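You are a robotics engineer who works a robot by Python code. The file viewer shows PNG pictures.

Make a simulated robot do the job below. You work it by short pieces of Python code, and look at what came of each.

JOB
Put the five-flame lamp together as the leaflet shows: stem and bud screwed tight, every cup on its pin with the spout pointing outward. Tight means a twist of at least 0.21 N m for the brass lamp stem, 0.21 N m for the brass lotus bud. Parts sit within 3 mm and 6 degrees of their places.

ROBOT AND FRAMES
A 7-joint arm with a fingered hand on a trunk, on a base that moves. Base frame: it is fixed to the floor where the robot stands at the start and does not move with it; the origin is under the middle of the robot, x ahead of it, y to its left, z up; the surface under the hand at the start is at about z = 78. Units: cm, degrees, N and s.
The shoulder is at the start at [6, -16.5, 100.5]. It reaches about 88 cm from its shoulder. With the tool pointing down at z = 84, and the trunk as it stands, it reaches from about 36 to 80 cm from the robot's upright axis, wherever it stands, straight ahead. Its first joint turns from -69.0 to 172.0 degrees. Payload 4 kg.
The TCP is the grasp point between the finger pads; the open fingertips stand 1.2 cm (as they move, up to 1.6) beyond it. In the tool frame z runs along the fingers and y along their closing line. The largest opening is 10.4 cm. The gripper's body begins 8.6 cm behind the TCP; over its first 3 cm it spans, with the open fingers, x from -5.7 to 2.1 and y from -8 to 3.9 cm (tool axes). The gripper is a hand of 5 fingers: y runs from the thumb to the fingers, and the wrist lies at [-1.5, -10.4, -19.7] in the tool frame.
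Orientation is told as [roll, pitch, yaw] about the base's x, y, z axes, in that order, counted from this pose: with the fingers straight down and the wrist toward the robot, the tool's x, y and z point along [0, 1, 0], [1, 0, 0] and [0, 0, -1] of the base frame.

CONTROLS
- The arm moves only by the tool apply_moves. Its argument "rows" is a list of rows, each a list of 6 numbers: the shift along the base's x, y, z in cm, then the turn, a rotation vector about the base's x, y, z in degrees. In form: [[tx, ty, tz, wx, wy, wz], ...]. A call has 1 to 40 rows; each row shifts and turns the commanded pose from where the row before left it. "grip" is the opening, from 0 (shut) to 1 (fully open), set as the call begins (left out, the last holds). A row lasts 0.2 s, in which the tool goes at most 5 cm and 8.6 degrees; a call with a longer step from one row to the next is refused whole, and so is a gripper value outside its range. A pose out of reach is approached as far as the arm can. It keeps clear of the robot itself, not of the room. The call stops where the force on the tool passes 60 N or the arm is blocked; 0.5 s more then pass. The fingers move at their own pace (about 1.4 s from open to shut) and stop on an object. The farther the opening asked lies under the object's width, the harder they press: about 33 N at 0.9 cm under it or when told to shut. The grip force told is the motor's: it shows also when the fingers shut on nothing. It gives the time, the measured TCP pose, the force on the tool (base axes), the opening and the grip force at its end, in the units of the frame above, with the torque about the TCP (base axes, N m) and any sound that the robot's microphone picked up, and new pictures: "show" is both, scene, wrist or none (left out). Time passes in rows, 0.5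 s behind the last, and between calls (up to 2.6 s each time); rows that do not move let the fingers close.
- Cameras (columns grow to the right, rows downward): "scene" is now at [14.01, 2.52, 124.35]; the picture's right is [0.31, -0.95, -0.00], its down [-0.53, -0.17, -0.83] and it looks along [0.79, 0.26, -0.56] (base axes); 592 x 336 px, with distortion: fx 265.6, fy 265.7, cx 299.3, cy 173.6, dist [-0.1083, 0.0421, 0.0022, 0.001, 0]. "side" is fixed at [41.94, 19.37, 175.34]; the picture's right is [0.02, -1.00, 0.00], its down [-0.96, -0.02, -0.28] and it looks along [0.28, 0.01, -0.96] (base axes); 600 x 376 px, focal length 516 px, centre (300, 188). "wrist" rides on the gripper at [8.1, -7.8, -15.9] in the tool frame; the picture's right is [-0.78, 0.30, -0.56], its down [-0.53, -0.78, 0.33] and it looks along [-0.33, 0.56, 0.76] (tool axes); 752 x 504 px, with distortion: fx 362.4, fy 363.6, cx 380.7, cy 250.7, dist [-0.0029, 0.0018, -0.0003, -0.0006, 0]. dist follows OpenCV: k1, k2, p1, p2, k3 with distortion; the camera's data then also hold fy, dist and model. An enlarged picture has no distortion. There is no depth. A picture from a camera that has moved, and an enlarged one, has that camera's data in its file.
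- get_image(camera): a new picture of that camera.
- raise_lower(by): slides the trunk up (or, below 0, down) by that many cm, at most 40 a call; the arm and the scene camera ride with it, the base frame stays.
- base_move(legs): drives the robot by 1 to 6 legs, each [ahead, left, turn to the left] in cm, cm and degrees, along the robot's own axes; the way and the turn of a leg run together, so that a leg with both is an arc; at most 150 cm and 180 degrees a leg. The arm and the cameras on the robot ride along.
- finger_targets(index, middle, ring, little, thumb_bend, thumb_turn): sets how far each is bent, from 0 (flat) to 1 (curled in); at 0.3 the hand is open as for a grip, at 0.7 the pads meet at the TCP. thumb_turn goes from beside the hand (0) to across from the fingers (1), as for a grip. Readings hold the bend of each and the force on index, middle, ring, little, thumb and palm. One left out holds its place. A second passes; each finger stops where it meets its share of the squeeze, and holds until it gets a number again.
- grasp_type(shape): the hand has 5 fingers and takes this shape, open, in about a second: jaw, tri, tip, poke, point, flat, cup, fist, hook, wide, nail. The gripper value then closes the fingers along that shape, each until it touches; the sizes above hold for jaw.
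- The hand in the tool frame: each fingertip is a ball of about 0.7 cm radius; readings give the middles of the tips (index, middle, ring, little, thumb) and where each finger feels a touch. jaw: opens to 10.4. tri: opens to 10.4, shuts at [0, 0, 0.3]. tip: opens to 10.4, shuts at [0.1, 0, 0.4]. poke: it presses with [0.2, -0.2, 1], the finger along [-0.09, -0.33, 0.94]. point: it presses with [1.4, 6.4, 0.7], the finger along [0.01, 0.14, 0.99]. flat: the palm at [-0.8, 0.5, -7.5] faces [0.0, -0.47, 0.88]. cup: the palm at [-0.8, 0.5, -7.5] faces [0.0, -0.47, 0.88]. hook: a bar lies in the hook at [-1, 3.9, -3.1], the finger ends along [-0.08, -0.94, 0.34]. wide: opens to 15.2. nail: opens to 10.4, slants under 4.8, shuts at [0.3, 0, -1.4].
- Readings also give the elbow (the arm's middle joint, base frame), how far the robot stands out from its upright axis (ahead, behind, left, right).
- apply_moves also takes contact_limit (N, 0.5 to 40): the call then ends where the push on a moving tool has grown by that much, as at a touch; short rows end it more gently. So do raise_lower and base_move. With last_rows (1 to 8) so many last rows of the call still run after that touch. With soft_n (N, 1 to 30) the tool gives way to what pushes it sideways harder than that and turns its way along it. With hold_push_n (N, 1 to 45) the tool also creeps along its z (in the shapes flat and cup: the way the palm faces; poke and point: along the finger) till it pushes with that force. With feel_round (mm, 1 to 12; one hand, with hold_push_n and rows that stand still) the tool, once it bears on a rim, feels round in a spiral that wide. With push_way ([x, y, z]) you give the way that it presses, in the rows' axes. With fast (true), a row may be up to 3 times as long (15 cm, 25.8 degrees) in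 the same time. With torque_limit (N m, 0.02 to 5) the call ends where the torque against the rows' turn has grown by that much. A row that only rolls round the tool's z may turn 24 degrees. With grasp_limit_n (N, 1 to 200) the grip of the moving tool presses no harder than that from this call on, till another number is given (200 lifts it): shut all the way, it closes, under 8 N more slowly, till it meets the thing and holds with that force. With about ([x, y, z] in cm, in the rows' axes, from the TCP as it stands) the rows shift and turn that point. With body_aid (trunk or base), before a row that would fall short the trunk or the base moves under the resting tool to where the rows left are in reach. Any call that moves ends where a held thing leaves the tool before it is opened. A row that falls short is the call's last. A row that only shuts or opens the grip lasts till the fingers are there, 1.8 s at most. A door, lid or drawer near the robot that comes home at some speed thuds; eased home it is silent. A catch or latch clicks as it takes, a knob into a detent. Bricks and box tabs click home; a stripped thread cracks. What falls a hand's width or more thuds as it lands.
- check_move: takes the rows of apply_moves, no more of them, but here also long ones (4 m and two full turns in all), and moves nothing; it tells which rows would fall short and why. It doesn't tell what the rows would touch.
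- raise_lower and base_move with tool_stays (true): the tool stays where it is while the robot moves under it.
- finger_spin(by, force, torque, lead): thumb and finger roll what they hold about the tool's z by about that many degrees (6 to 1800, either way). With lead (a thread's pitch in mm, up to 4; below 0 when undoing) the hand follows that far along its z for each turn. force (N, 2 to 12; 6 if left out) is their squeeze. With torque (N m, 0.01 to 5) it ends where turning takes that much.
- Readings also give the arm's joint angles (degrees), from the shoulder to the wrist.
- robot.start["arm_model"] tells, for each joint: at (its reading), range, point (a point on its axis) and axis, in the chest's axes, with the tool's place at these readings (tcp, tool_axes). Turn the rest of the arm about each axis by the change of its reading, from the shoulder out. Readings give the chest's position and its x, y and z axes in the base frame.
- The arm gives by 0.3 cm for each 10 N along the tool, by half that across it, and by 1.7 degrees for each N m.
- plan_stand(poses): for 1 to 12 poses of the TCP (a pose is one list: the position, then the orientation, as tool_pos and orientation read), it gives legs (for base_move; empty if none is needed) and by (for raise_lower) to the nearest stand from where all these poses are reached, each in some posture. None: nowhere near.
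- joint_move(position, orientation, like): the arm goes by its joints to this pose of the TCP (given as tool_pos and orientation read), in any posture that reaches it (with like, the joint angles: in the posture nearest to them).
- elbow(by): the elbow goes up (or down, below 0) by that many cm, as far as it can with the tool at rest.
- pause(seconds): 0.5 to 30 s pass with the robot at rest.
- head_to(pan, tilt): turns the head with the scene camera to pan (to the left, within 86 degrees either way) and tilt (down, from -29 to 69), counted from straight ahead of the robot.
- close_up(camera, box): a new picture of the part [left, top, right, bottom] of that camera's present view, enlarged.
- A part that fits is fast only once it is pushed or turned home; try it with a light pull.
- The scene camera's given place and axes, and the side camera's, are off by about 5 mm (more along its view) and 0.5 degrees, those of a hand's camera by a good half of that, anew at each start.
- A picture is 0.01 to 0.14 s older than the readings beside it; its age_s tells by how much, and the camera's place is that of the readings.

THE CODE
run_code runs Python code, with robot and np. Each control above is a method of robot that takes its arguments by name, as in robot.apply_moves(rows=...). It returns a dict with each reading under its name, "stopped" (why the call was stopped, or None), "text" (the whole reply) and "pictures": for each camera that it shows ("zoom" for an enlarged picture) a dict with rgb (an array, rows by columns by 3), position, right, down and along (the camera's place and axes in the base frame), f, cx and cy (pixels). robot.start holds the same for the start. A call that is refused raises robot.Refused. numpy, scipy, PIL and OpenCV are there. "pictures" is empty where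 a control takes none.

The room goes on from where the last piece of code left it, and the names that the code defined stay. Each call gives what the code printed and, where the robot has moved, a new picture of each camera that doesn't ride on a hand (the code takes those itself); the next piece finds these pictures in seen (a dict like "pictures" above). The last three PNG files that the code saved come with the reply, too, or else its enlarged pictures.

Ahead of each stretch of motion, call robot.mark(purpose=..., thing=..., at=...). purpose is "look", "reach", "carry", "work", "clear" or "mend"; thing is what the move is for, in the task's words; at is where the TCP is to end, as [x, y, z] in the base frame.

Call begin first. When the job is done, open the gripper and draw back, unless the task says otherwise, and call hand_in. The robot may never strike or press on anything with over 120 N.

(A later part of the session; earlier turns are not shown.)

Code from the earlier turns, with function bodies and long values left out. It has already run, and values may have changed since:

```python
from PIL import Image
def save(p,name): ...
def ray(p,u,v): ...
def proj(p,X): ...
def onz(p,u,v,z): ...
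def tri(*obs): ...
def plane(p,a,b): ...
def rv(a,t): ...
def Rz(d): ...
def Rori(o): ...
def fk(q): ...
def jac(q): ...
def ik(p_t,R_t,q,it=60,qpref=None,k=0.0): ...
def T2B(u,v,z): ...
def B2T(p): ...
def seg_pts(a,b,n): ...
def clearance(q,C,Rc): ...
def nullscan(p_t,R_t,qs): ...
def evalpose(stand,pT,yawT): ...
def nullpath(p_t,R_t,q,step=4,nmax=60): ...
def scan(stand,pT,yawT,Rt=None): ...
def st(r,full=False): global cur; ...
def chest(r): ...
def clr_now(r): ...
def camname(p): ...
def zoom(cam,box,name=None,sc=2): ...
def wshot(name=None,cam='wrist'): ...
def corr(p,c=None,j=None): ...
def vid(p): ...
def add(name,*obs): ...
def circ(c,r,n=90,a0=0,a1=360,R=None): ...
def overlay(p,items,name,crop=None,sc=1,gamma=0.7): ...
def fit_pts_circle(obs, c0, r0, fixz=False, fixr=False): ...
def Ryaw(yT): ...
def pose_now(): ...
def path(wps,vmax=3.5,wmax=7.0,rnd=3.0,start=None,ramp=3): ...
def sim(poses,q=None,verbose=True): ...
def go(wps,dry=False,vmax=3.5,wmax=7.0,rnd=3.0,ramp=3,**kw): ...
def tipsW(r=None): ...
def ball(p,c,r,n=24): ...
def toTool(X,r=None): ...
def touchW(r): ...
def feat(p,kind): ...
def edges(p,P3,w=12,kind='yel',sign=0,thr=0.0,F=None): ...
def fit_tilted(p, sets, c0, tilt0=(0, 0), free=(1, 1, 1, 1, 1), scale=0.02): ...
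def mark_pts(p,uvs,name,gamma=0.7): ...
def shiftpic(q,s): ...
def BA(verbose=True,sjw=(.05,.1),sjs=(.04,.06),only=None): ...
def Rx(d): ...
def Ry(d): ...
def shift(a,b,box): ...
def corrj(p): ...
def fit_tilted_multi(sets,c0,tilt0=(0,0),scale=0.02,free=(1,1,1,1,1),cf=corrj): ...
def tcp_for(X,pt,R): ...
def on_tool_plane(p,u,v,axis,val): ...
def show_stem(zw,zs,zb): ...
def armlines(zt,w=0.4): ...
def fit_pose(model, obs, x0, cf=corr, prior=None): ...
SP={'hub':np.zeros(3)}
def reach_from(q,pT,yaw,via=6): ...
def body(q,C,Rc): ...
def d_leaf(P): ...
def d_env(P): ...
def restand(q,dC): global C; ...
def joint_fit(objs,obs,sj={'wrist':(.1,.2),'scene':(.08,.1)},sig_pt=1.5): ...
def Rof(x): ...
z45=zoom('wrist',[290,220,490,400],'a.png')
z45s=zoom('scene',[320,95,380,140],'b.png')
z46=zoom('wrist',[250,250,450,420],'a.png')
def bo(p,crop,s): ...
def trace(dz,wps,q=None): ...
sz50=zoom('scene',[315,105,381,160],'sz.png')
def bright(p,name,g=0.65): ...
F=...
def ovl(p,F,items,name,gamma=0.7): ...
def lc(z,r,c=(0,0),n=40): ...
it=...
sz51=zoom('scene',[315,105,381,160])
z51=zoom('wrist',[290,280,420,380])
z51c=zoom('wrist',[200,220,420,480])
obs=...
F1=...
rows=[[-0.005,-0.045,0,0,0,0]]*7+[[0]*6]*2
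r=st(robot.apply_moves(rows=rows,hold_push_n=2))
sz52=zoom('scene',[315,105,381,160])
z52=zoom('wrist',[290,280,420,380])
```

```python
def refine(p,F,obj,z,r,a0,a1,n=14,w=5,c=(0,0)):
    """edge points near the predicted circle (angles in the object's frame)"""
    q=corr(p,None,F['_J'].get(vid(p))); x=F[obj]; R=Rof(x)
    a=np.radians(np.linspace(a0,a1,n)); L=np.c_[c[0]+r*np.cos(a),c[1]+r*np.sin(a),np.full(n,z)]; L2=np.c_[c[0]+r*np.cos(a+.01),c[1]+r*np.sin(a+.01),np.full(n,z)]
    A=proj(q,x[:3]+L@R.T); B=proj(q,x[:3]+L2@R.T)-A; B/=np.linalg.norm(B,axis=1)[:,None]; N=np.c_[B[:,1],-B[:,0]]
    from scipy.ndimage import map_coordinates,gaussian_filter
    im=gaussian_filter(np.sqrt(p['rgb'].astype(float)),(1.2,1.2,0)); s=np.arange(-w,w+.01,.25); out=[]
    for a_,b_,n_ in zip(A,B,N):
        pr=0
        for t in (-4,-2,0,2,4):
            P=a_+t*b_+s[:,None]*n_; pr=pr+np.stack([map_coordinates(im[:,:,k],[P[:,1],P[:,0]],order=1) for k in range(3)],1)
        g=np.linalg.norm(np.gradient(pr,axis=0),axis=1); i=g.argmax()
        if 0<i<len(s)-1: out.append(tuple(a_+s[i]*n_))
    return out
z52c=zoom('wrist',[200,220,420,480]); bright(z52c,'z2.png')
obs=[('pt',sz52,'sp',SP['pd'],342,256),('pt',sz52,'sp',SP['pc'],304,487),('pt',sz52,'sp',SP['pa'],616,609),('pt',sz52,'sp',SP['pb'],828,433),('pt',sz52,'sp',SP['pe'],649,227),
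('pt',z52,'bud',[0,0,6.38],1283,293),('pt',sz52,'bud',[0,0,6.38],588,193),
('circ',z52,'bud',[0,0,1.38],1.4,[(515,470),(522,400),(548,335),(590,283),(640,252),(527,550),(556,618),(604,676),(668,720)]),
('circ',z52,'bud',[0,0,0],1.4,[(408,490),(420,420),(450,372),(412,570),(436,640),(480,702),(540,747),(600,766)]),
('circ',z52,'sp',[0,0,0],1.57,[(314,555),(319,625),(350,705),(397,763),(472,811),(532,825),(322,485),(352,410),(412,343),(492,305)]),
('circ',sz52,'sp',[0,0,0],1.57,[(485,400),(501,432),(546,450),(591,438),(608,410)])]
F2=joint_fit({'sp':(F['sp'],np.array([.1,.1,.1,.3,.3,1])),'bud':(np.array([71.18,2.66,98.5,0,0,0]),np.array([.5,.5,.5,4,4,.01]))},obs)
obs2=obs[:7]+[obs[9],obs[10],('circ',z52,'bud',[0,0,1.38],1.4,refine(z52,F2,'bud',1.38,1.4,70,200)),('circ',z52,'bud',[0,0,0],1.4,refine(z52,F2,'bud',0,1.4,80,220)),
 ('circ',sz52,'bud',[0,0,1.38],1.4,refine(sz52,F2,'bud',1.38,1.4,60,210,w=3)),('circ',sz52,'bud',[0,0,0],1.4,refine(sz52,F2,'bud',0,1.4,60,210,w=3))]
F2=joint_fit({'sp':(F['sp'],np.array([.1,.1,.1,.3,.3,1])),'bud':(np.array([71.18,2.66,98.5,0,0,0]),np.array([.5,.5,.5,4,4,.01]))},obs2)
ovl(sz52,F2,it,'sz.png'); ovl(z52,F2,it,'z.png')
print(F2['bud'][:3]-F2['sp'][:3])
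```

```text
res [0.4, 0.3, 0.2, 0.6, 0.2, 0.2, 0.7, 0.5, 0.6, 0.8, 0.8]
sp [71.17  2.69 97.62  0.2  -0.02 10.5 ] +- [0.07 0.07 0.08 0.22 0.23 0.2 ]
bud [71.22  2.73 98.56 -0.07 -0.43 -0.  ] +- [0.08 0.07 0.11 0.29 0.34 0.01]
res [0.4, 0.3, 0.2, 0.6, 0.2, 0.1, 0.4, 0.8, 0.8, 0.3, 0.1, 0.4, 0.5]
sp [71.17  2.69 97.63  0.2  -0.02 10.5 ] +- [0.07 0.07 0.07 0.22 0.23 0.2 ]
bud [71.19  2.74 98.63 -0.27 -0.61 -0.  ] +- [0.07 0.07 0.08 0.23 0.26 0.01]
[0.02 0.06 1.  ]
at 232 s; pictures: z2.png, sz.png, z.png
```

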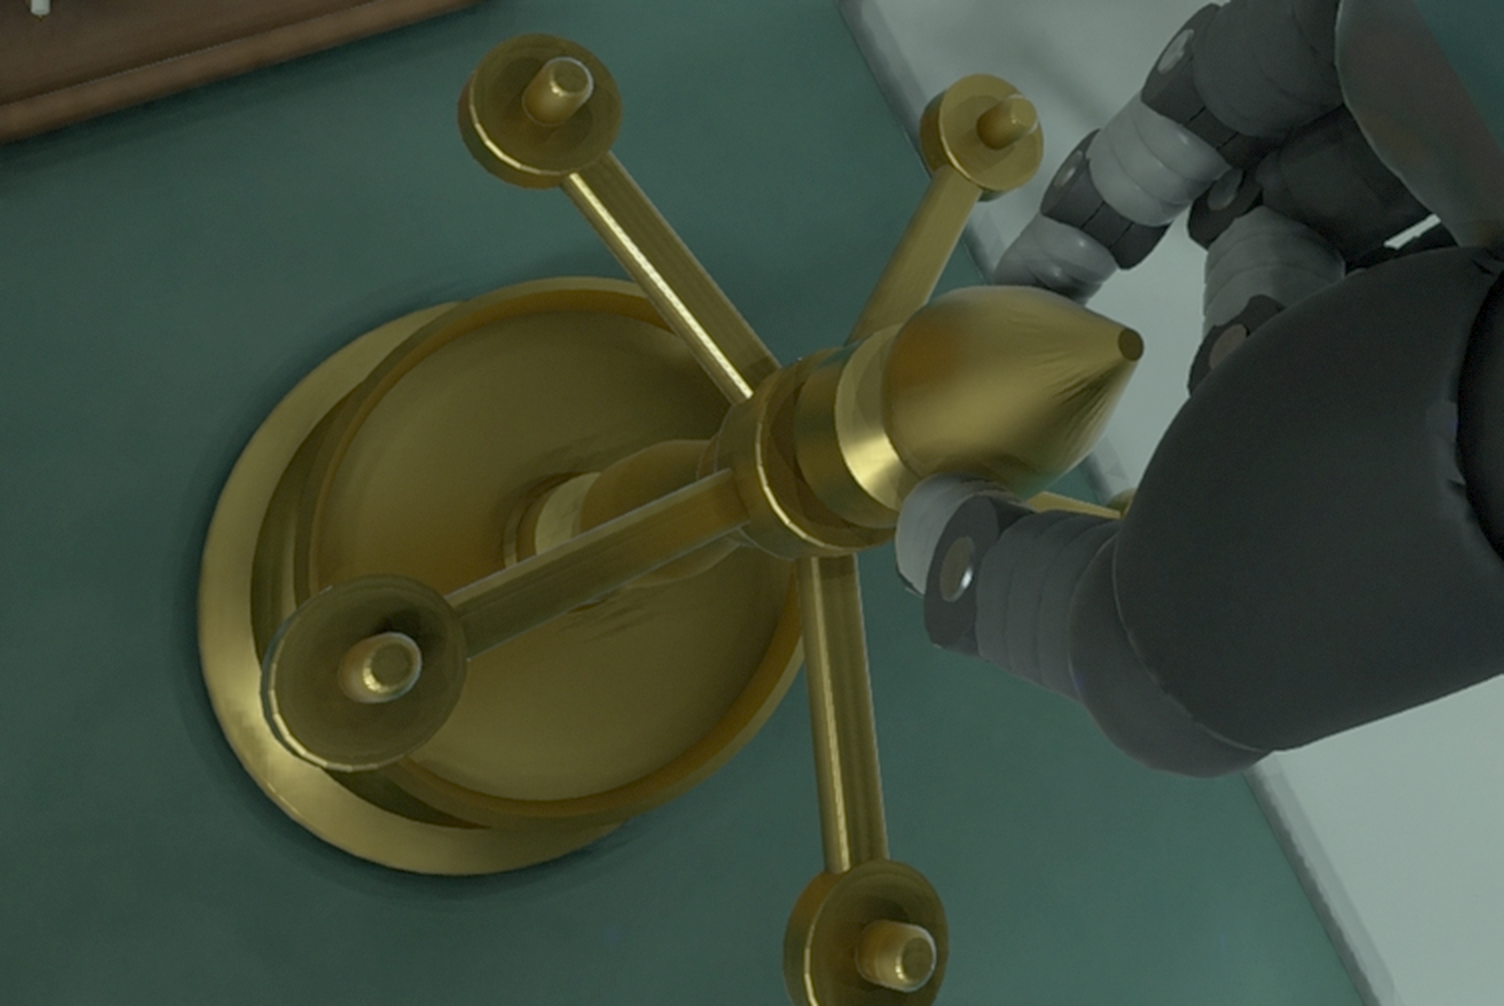

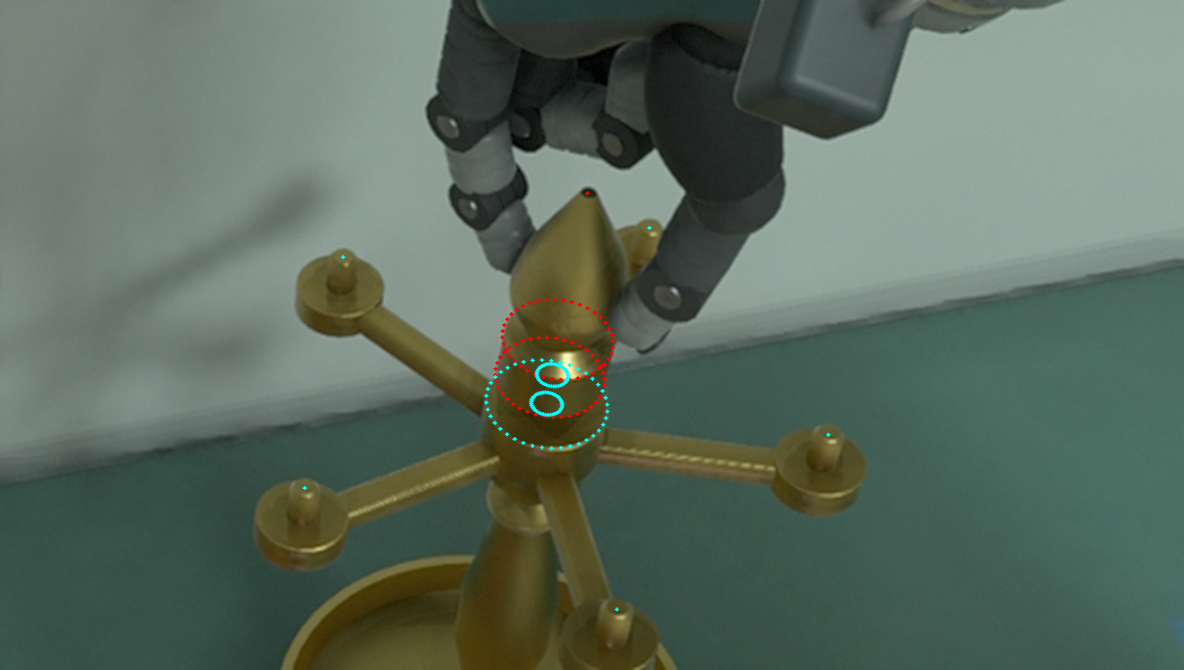

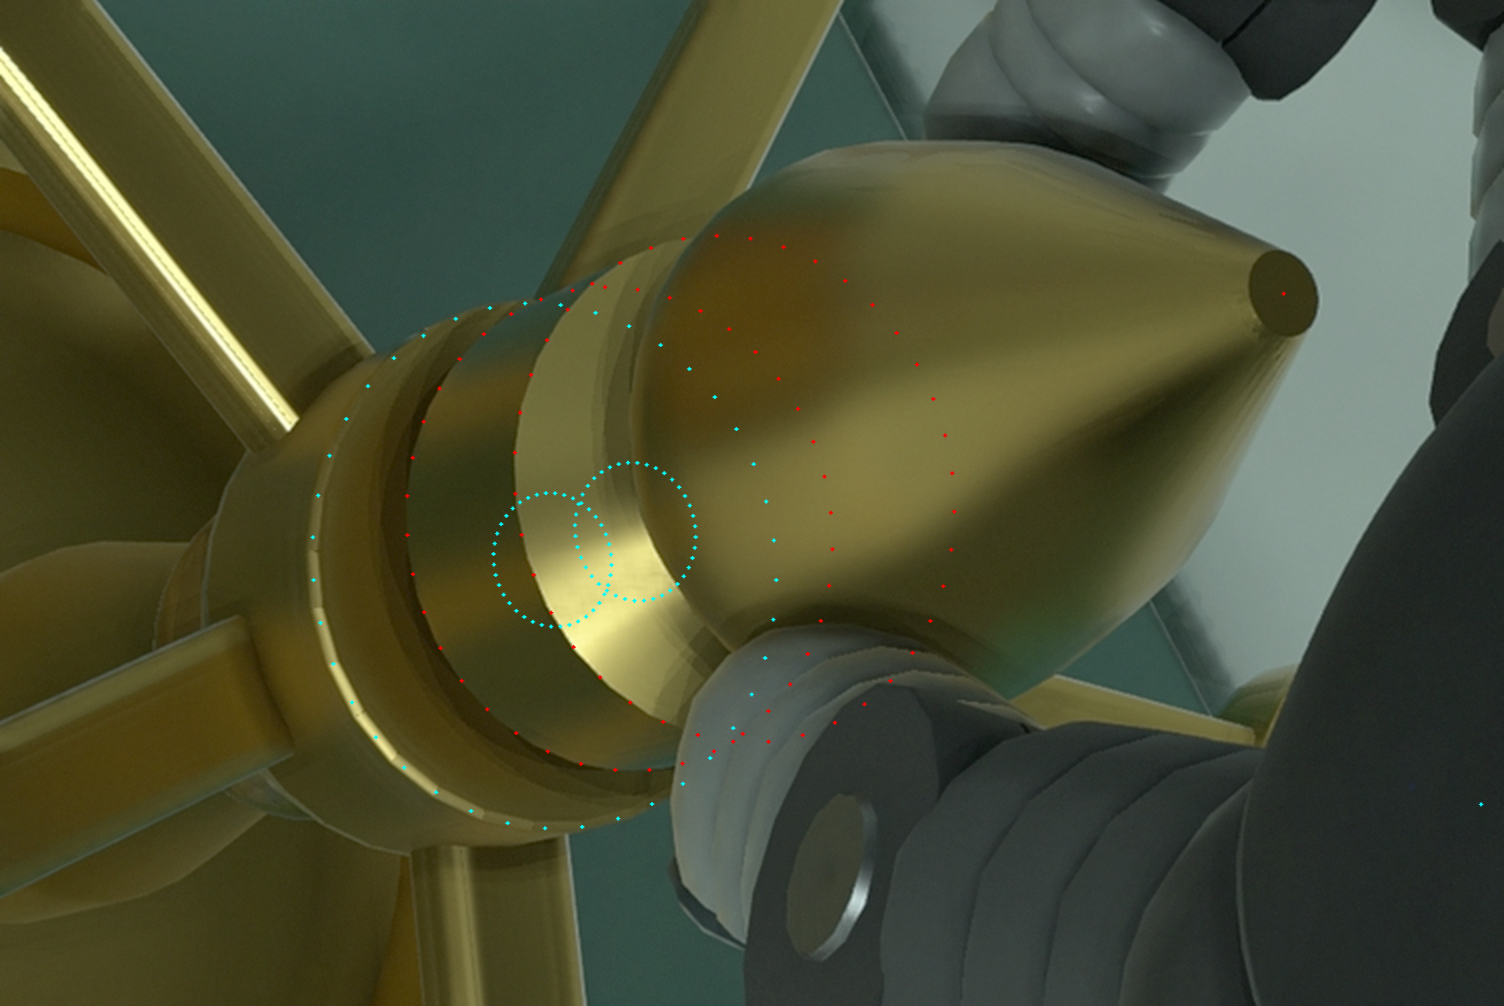

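```python
rows=[[-0.012,-0.035,0,0,0,0]]*4+[[0]*6]*3
r=st(robot.apply_moves(rows=rows,hold_push_n=2))
print(r['fingertips'])
sz53=zoom('scene',[315,105,381,160]); bright(sz53,'sz.png',0.75)
z53=zoom('wrist',[290,280,420,380]); bright(z53,'z.png')
```

```text
t 233.5 stop None pos [71.24, 2.36, 102.32] T [ 66.37  26.01 102.32] ori [0.0, -0.2, 15.2] F [0.8, -0.1, 0.2] M [0.0, -0.07, 0.01] gap 2.41 gf 11.5
   q [74.0, 55.3, -88.9, 70.4, 102.6, -41.2, -28.6] elbowT [ 27.9   12.68 130.43] ff [10.6, 0.0, 0.0, 0.1, 8.7, 0.1] clr 12.5
   extra {'mean force': [0.94, 0.44, -0.81], 'touch': [[0.02, 1.39, 0.42], None, None, None, [-0.09, -1.33, 0.42]], "joints allow a turn about the tool's z of": [160.0, -50.0]}
[[0.01, 1.81, 0.42], [-0.8, -0.21, -5.87], [-2.45, -0.29, -6.63], [-3.73, -0.5, -7.11], [-0.13, -1.9, 0.26]]
at 234 s; pictures: scene, side, sz.png, z.png
```

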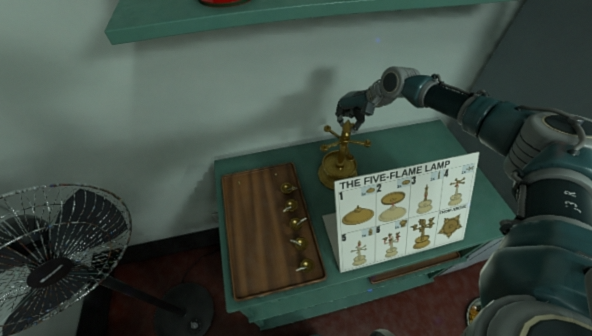

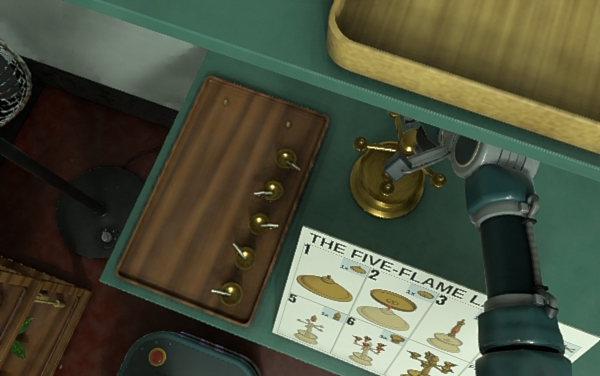

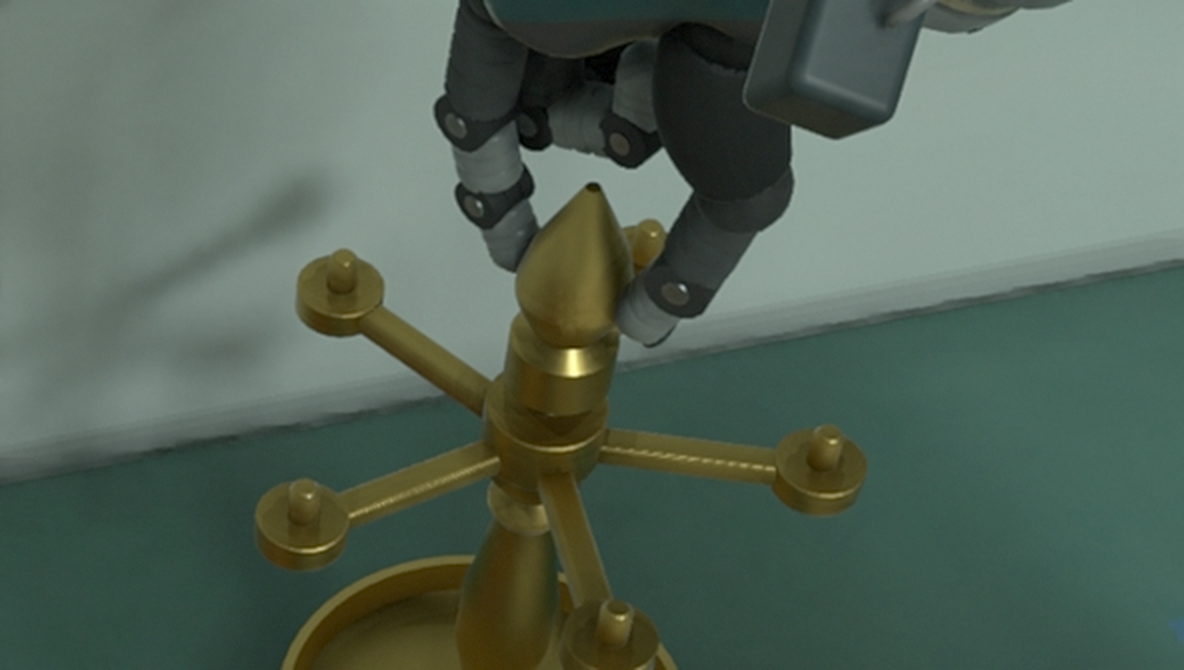

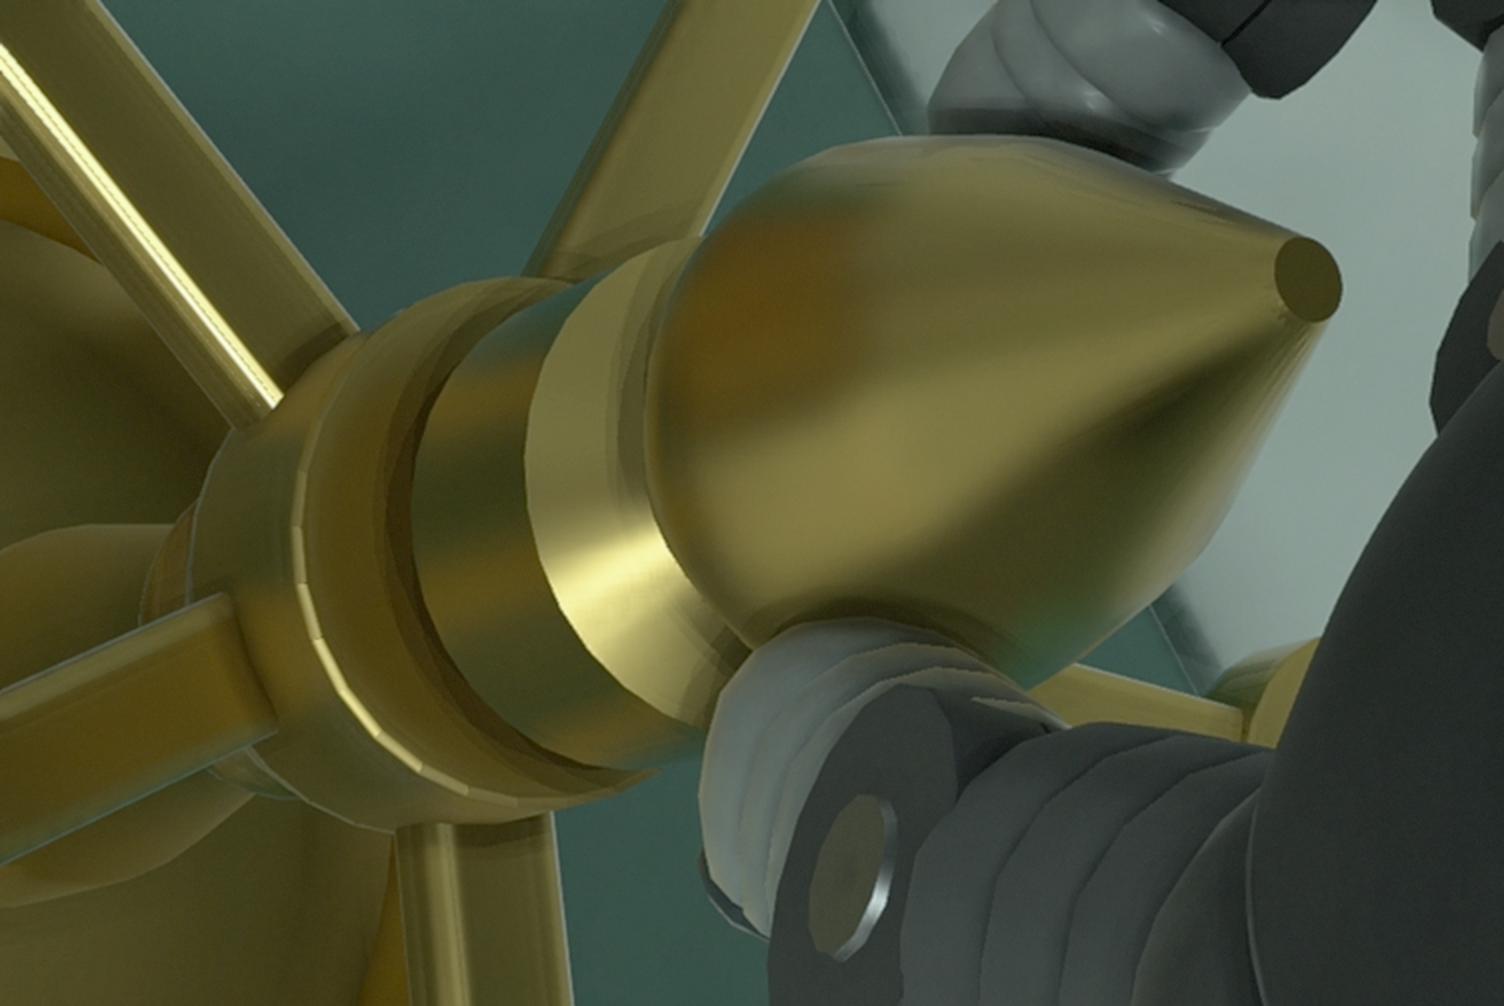

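```python
def fitbud(sz,z,tipw,tips,dw=(0,0),F0=None,pins=None):
    pins=pins or [(342,256),(304,487),(616,609),(828,433),(649,227)]
    base=[('pt',sz,'sp',SP[k],*uv) for k,uv in zip(['pd','pc','pa','pb','pe'],pins)]+[('pt',z,'bud',[0,0,6.38],*tipw),('pt',sz,'bud',[0,0,6.38],*tips)]
    return base
obs=fitbud(sz53,z53,(1308,279),(593,188))+[
('circ',z53,'bud',[0,0,1.38],1.4,[(525,465),(532,395),(560,330),(602,279),(652,248),(538,545),(567,615),(615,673),(680,719)]),
('circ',z53,'bud',[0,0,0],1.4,[(412,490),(425,420),(456,368),(417,570),(441,640),(485,700),(545,745),(605,766)]),
('circ',z53,'sp',[0,0,0],1.57,[(297,530),(302,600),(333,680),(380,738),(455,786),(515,800),(305,460),(335,385),(395,318),(475,280)]),
('circ',sz53,'sp',[0,0,0],1.57,[(485,400),(501,432),(546,450),(591,438),(608,410)])]
pri={'sp':(F['sp'],np.array([.1,.1,.1,.3,.3,1])),'bud':(np.array([71.18,2.66,98.5,0,0,0]),np.array([.5,.5,.5,4,4,.01]))}
F3=joint_fit(pri,obs)
def second(obs,sz,z,Fx):
    return obs[:7]+[obs[9],obs[10],('circ',z,'bud',[0,0,1.38],1.4,refine(z,Fx,'bud',1.38,1.4,70,200)),('circ',z,'bud',[0,0,0],1.4,refine(z,Fx,'bud',0,1.4,80,220)),
 ('circ',sz,'bud',[0,0,1.38],1.4,refine(sz,Fx,'bud',1.38,1.4,60,210,w=3)),('circ',sz,'bud',[0,0,0],1.4,refine(sz,Fx,'bud',0,1.4,60,210,w=3))]
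F3=joint_fit(pri,second(obs,sz53,z53,F3))
print(F3['bud'][:3]-F3['sp'][:3])
ims=[Image.fromarray((255*(p['rgb'][280:520,440:660]/255.)**.7).astype(np.uint8)).resize((660,720),Image.LANCZOS) for p in (sz50,sz51,sz52,sz53)]
W=Image.new('RGB',(1320,1440))
for i,m in enumerate(ims): W.paste(m,((i%2)*660,(i//2)*720))
W.save('cmp.png')
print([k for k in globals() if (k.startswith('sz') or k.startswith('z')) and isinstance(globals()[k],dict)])
```

```text
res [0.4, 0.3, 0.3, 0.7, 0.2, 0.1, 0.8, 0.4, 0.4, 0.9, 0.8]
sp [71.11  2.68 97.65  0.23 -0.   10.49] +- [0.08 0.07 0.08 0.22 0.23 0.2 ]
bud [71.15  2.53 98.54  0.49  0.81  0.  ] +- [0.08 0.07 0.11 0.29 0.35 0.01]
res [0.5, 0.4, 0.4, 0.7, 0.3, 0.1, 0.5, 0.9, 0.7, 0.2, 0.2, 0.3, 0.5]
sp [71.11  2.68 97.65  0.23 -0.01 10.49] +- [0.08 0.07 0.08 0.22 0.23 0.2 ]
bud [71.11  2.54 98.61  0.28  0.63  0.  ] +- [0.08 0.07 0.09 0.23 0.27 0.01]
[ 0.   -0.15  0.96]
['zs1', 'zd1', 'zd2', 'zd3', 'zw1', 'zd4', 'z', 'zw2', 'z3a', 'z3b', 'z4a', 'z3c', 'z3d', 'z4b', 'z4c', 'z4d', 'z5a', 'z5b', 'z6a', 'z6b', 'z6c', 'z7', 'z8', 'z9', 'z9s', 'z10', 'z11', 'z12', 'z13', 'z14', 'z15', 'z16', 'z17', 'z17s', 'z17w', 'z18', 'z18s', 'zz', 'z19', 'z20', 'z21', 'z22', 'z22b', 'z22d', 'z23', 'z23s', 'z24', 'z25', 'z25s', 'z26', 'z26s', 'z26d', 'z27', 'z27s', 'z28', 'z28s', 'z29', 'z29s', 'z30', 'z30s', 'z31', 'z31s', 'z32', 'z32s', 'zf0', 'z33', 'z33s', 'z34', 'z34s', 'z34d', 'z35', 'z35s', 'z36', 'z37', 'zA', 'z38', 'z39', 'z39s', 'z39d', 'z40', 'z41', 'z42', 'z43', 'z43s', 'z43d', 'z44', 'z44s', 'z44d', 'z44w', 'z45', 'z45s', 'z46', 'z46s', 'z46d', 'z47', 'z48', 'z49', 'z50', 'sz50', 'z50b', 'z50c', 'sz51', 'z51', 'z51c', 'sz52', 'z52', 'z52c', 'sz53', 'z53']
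at 234 s; pictures: cmp.png
```

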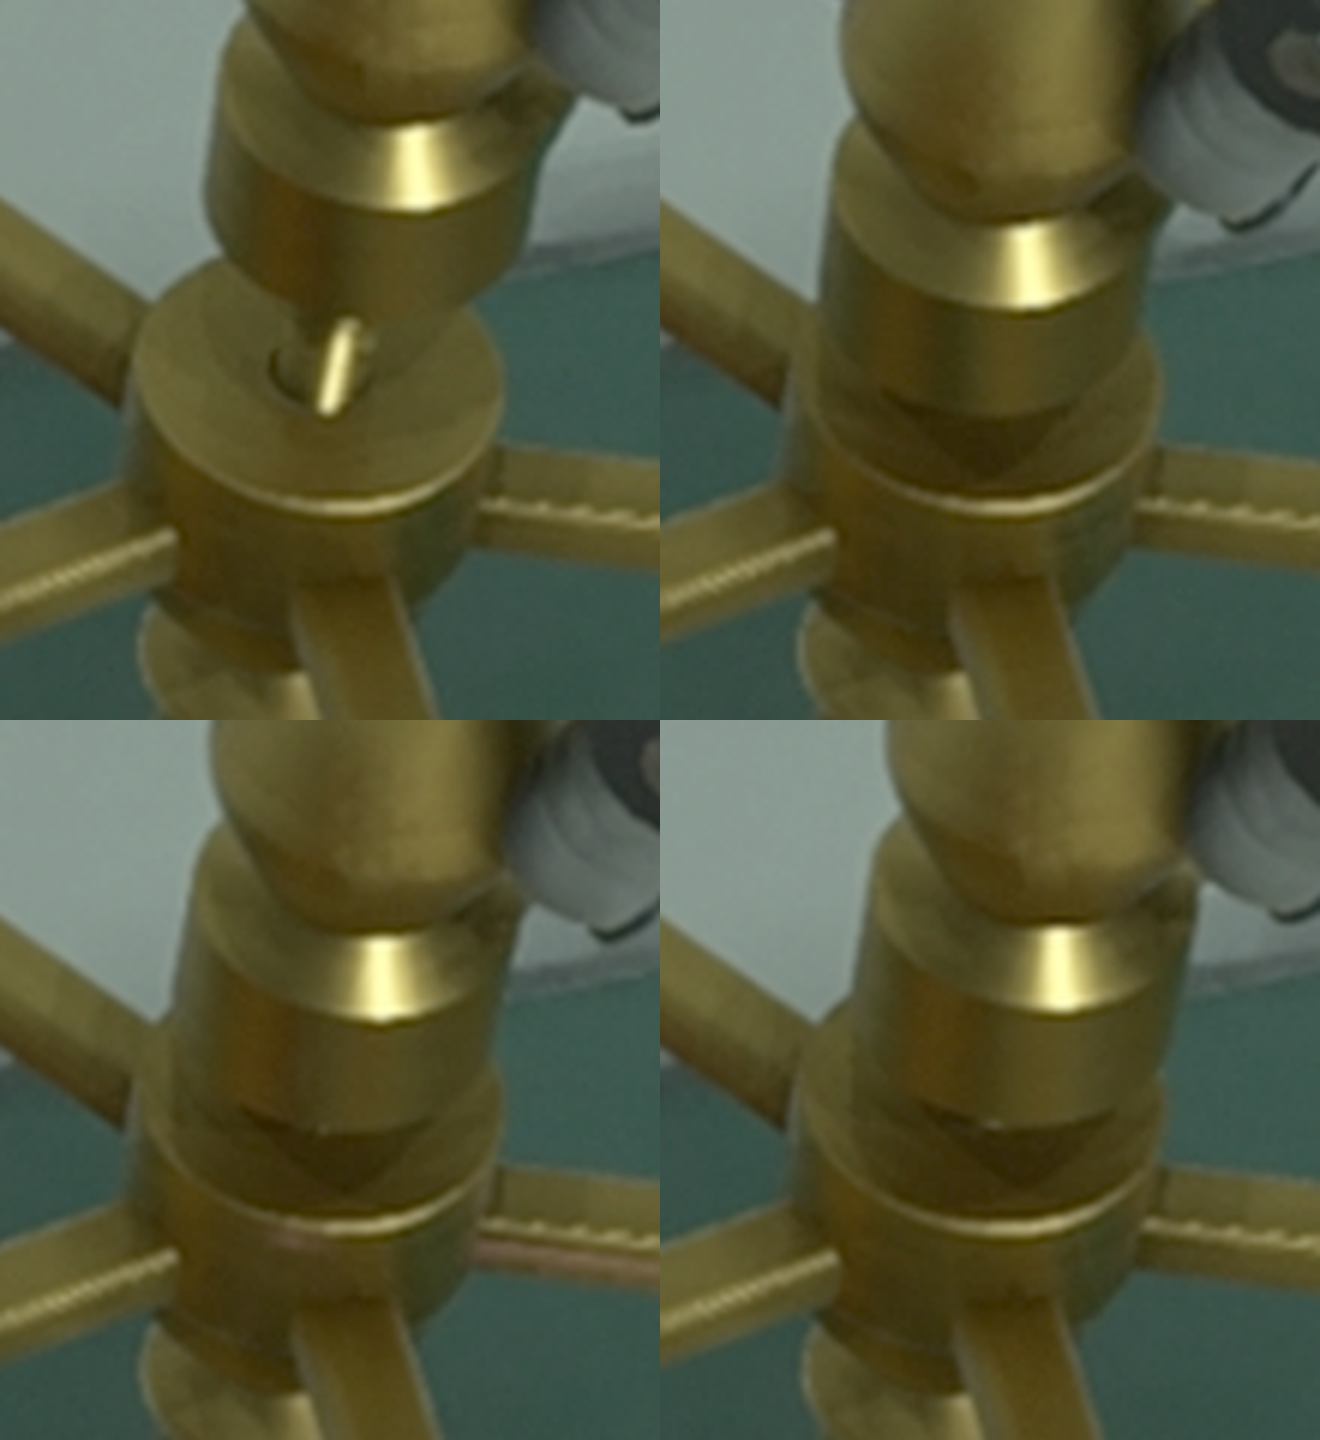

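```python
z53c=zoom('wrist',[200,220,420,480]); bright(z53c,'z2.png')
for n in ['z44w','z45','z46','z43','z42']:
    p=globals()[n]; print(n,p['_cam'],p['_tp'],p['_to'],proj(corr(p),[71.17,2.65,98.65]),p['f'])
p=z46; bright(p,'z.png')
sd53=zoom('side',[370,110,450,190]); bright(sd53,'sd.png')
```

```text
z44w wrist [ 71.26   2.54 100.52] [ 1.4 -0.7  9.5] [823.98 490.25] 1141.8
z45 wrist [71.1   2.43 97.85] [ 1.1 -1.1  9.5] [721.56 539.47] 2031.2
z46 wrist [85.21 29.86 89.09] [  0.1   0.3 -34.3] [3669.18 1262.56] 2149.8
z43 wrist [ 71.23   2.63 101.16] [-0.3 -1.2  9.5] [809.81 505.84] 1141.8
z42 wrist [72.31 36.71 82.52] [ -0.2  -0.2 -23.6] [2652.    507.02] 1141.8
at 234 s; pictures: z2.png, z.png, sd.png
```

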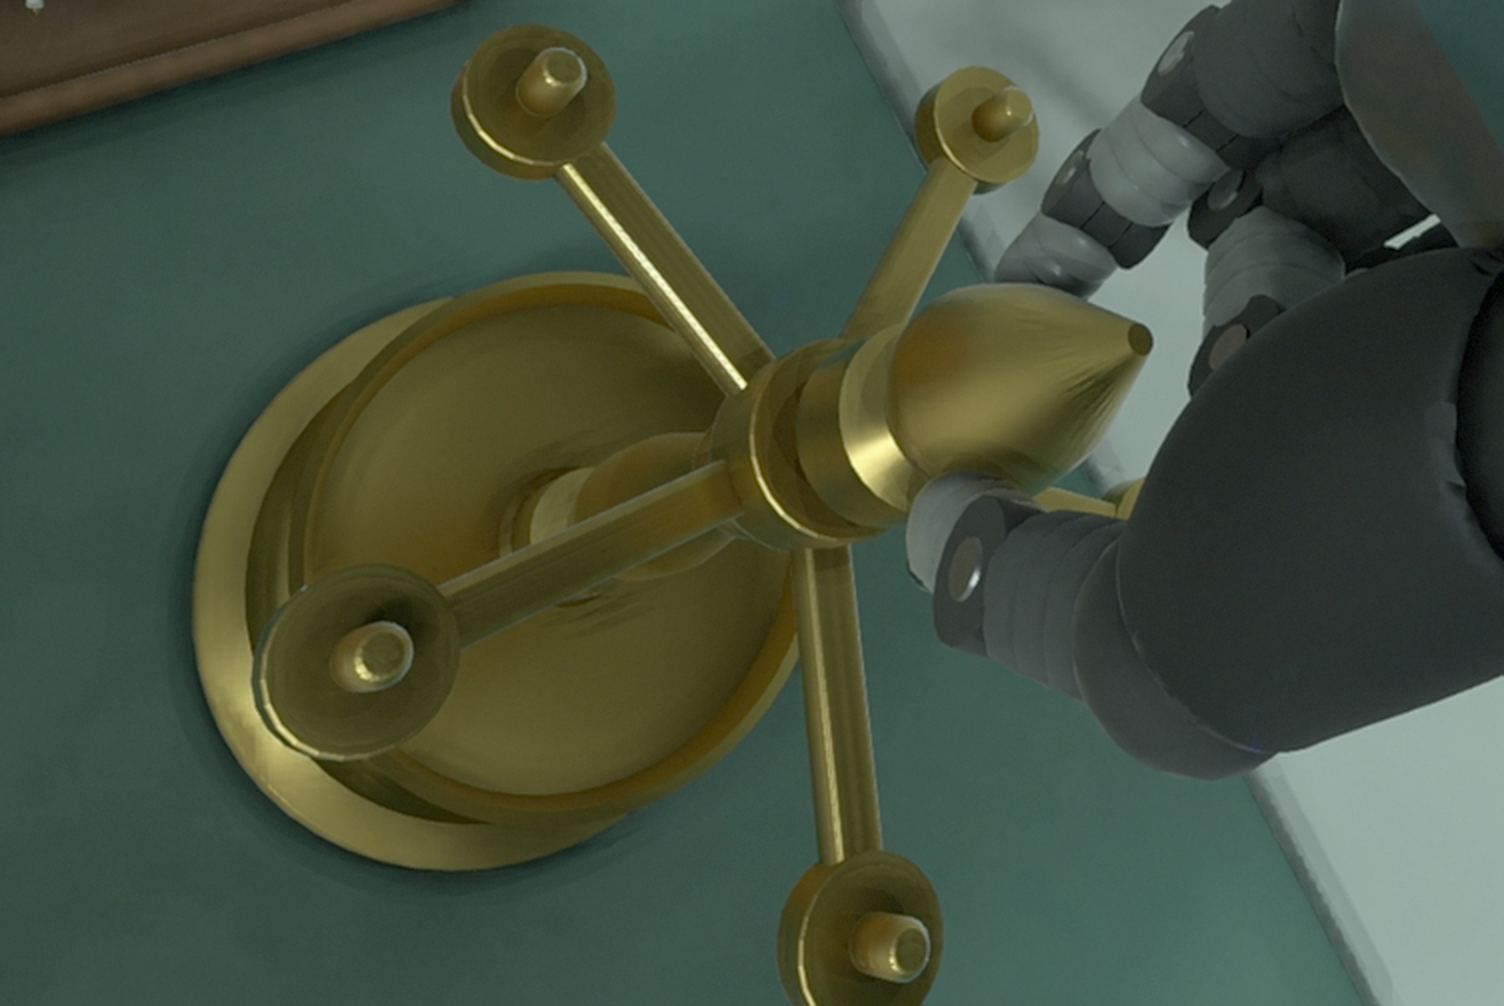

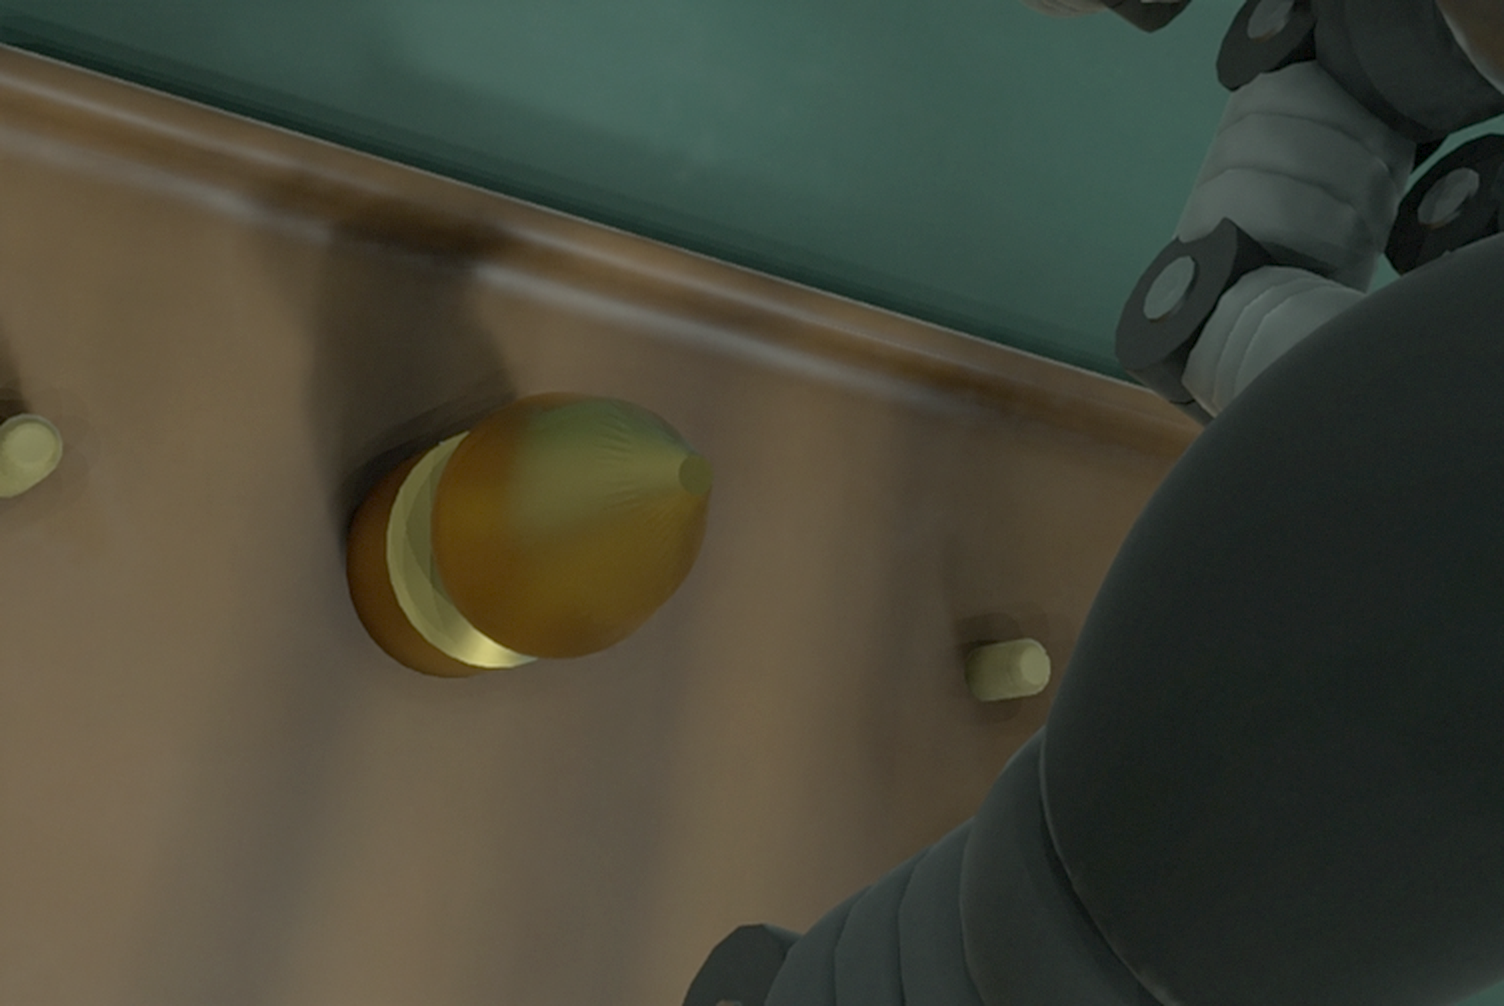

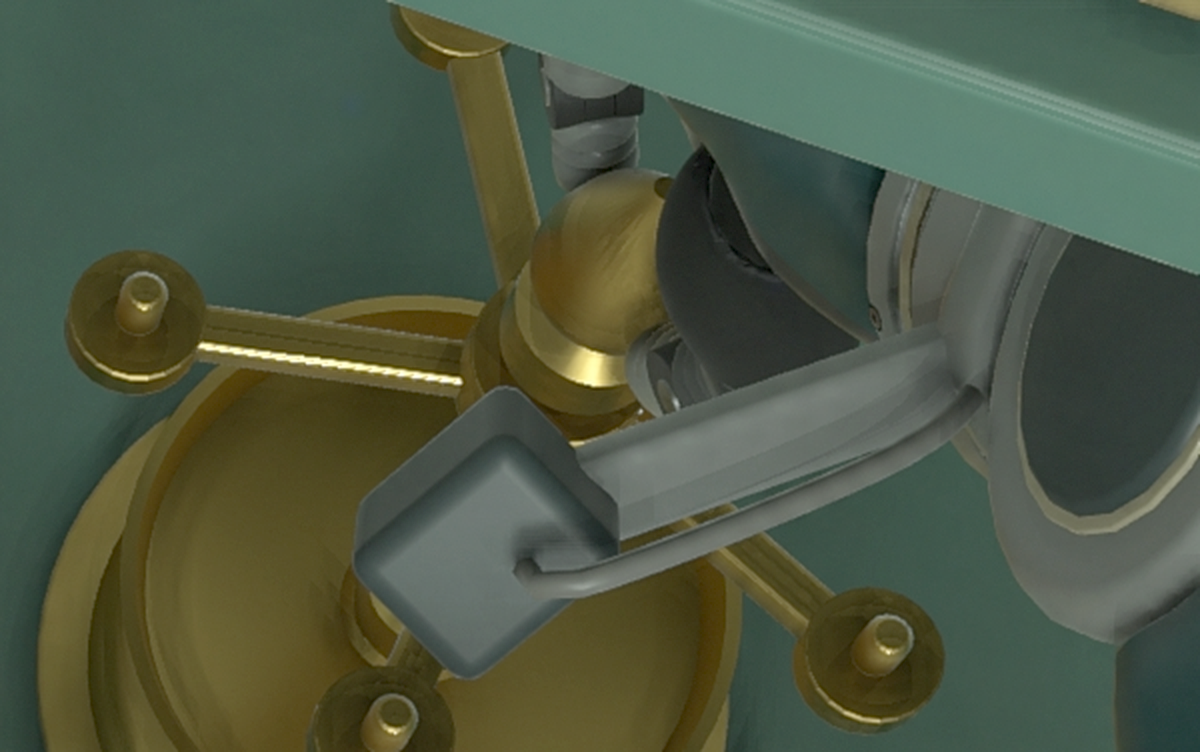

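```python
bright(z45,'z.png'); bright(z45s,'sz.png')
obs=second(obs,sz53,z53,F3)+[('pt',z53c,'sp',SP['pd'],1015,103),('pt',z53c,'sp',SP['pc'],563,69),('pt',z53c,'sp',SP['pa'],383,650),('pt',z53c,'sp',SP['pb'],903,946)]
F3b=joint_fit(pri,obs); print(F3b['bud'][:3]-F3b['sp'][:3])
it2=[('bud',np.r_[lc(0,1.4),lc(1.38,1.4),[[0,0,6.38]]]),('sp',np.r_[lc(0,1.57),[SP[k] for k in SP if len(k)==2]]),('sp',np.concatenate([lc(-0.9,1.25,SP[k][:2]) for k in SP if len(k)==2]))]
ovl(z53c,F3b,it2,'z2.png')
```

```text
res [0.6, 0.3, 0.3, 1.1, 0.6, 0.2, 0.8, 1.1, 0.6, 0.2, 0.2, 0.3, 0.5, 1.7, 0.2, 1.7, 0.6]
sp [71.14  2.66 97.6   0.35 -0.05 10.44] +- [0.07 0.07 0.07 0.21 0.22 0.16]
bud [71.11  2.52 98.6   0.29  0.86 -0.  ] +- [0.07 0.07 0.08 0.23 0.26 0.01]
[-0.02 -0.14  1.  ]
at 234 s; pictures: z.png, sz.png, z2.png
```

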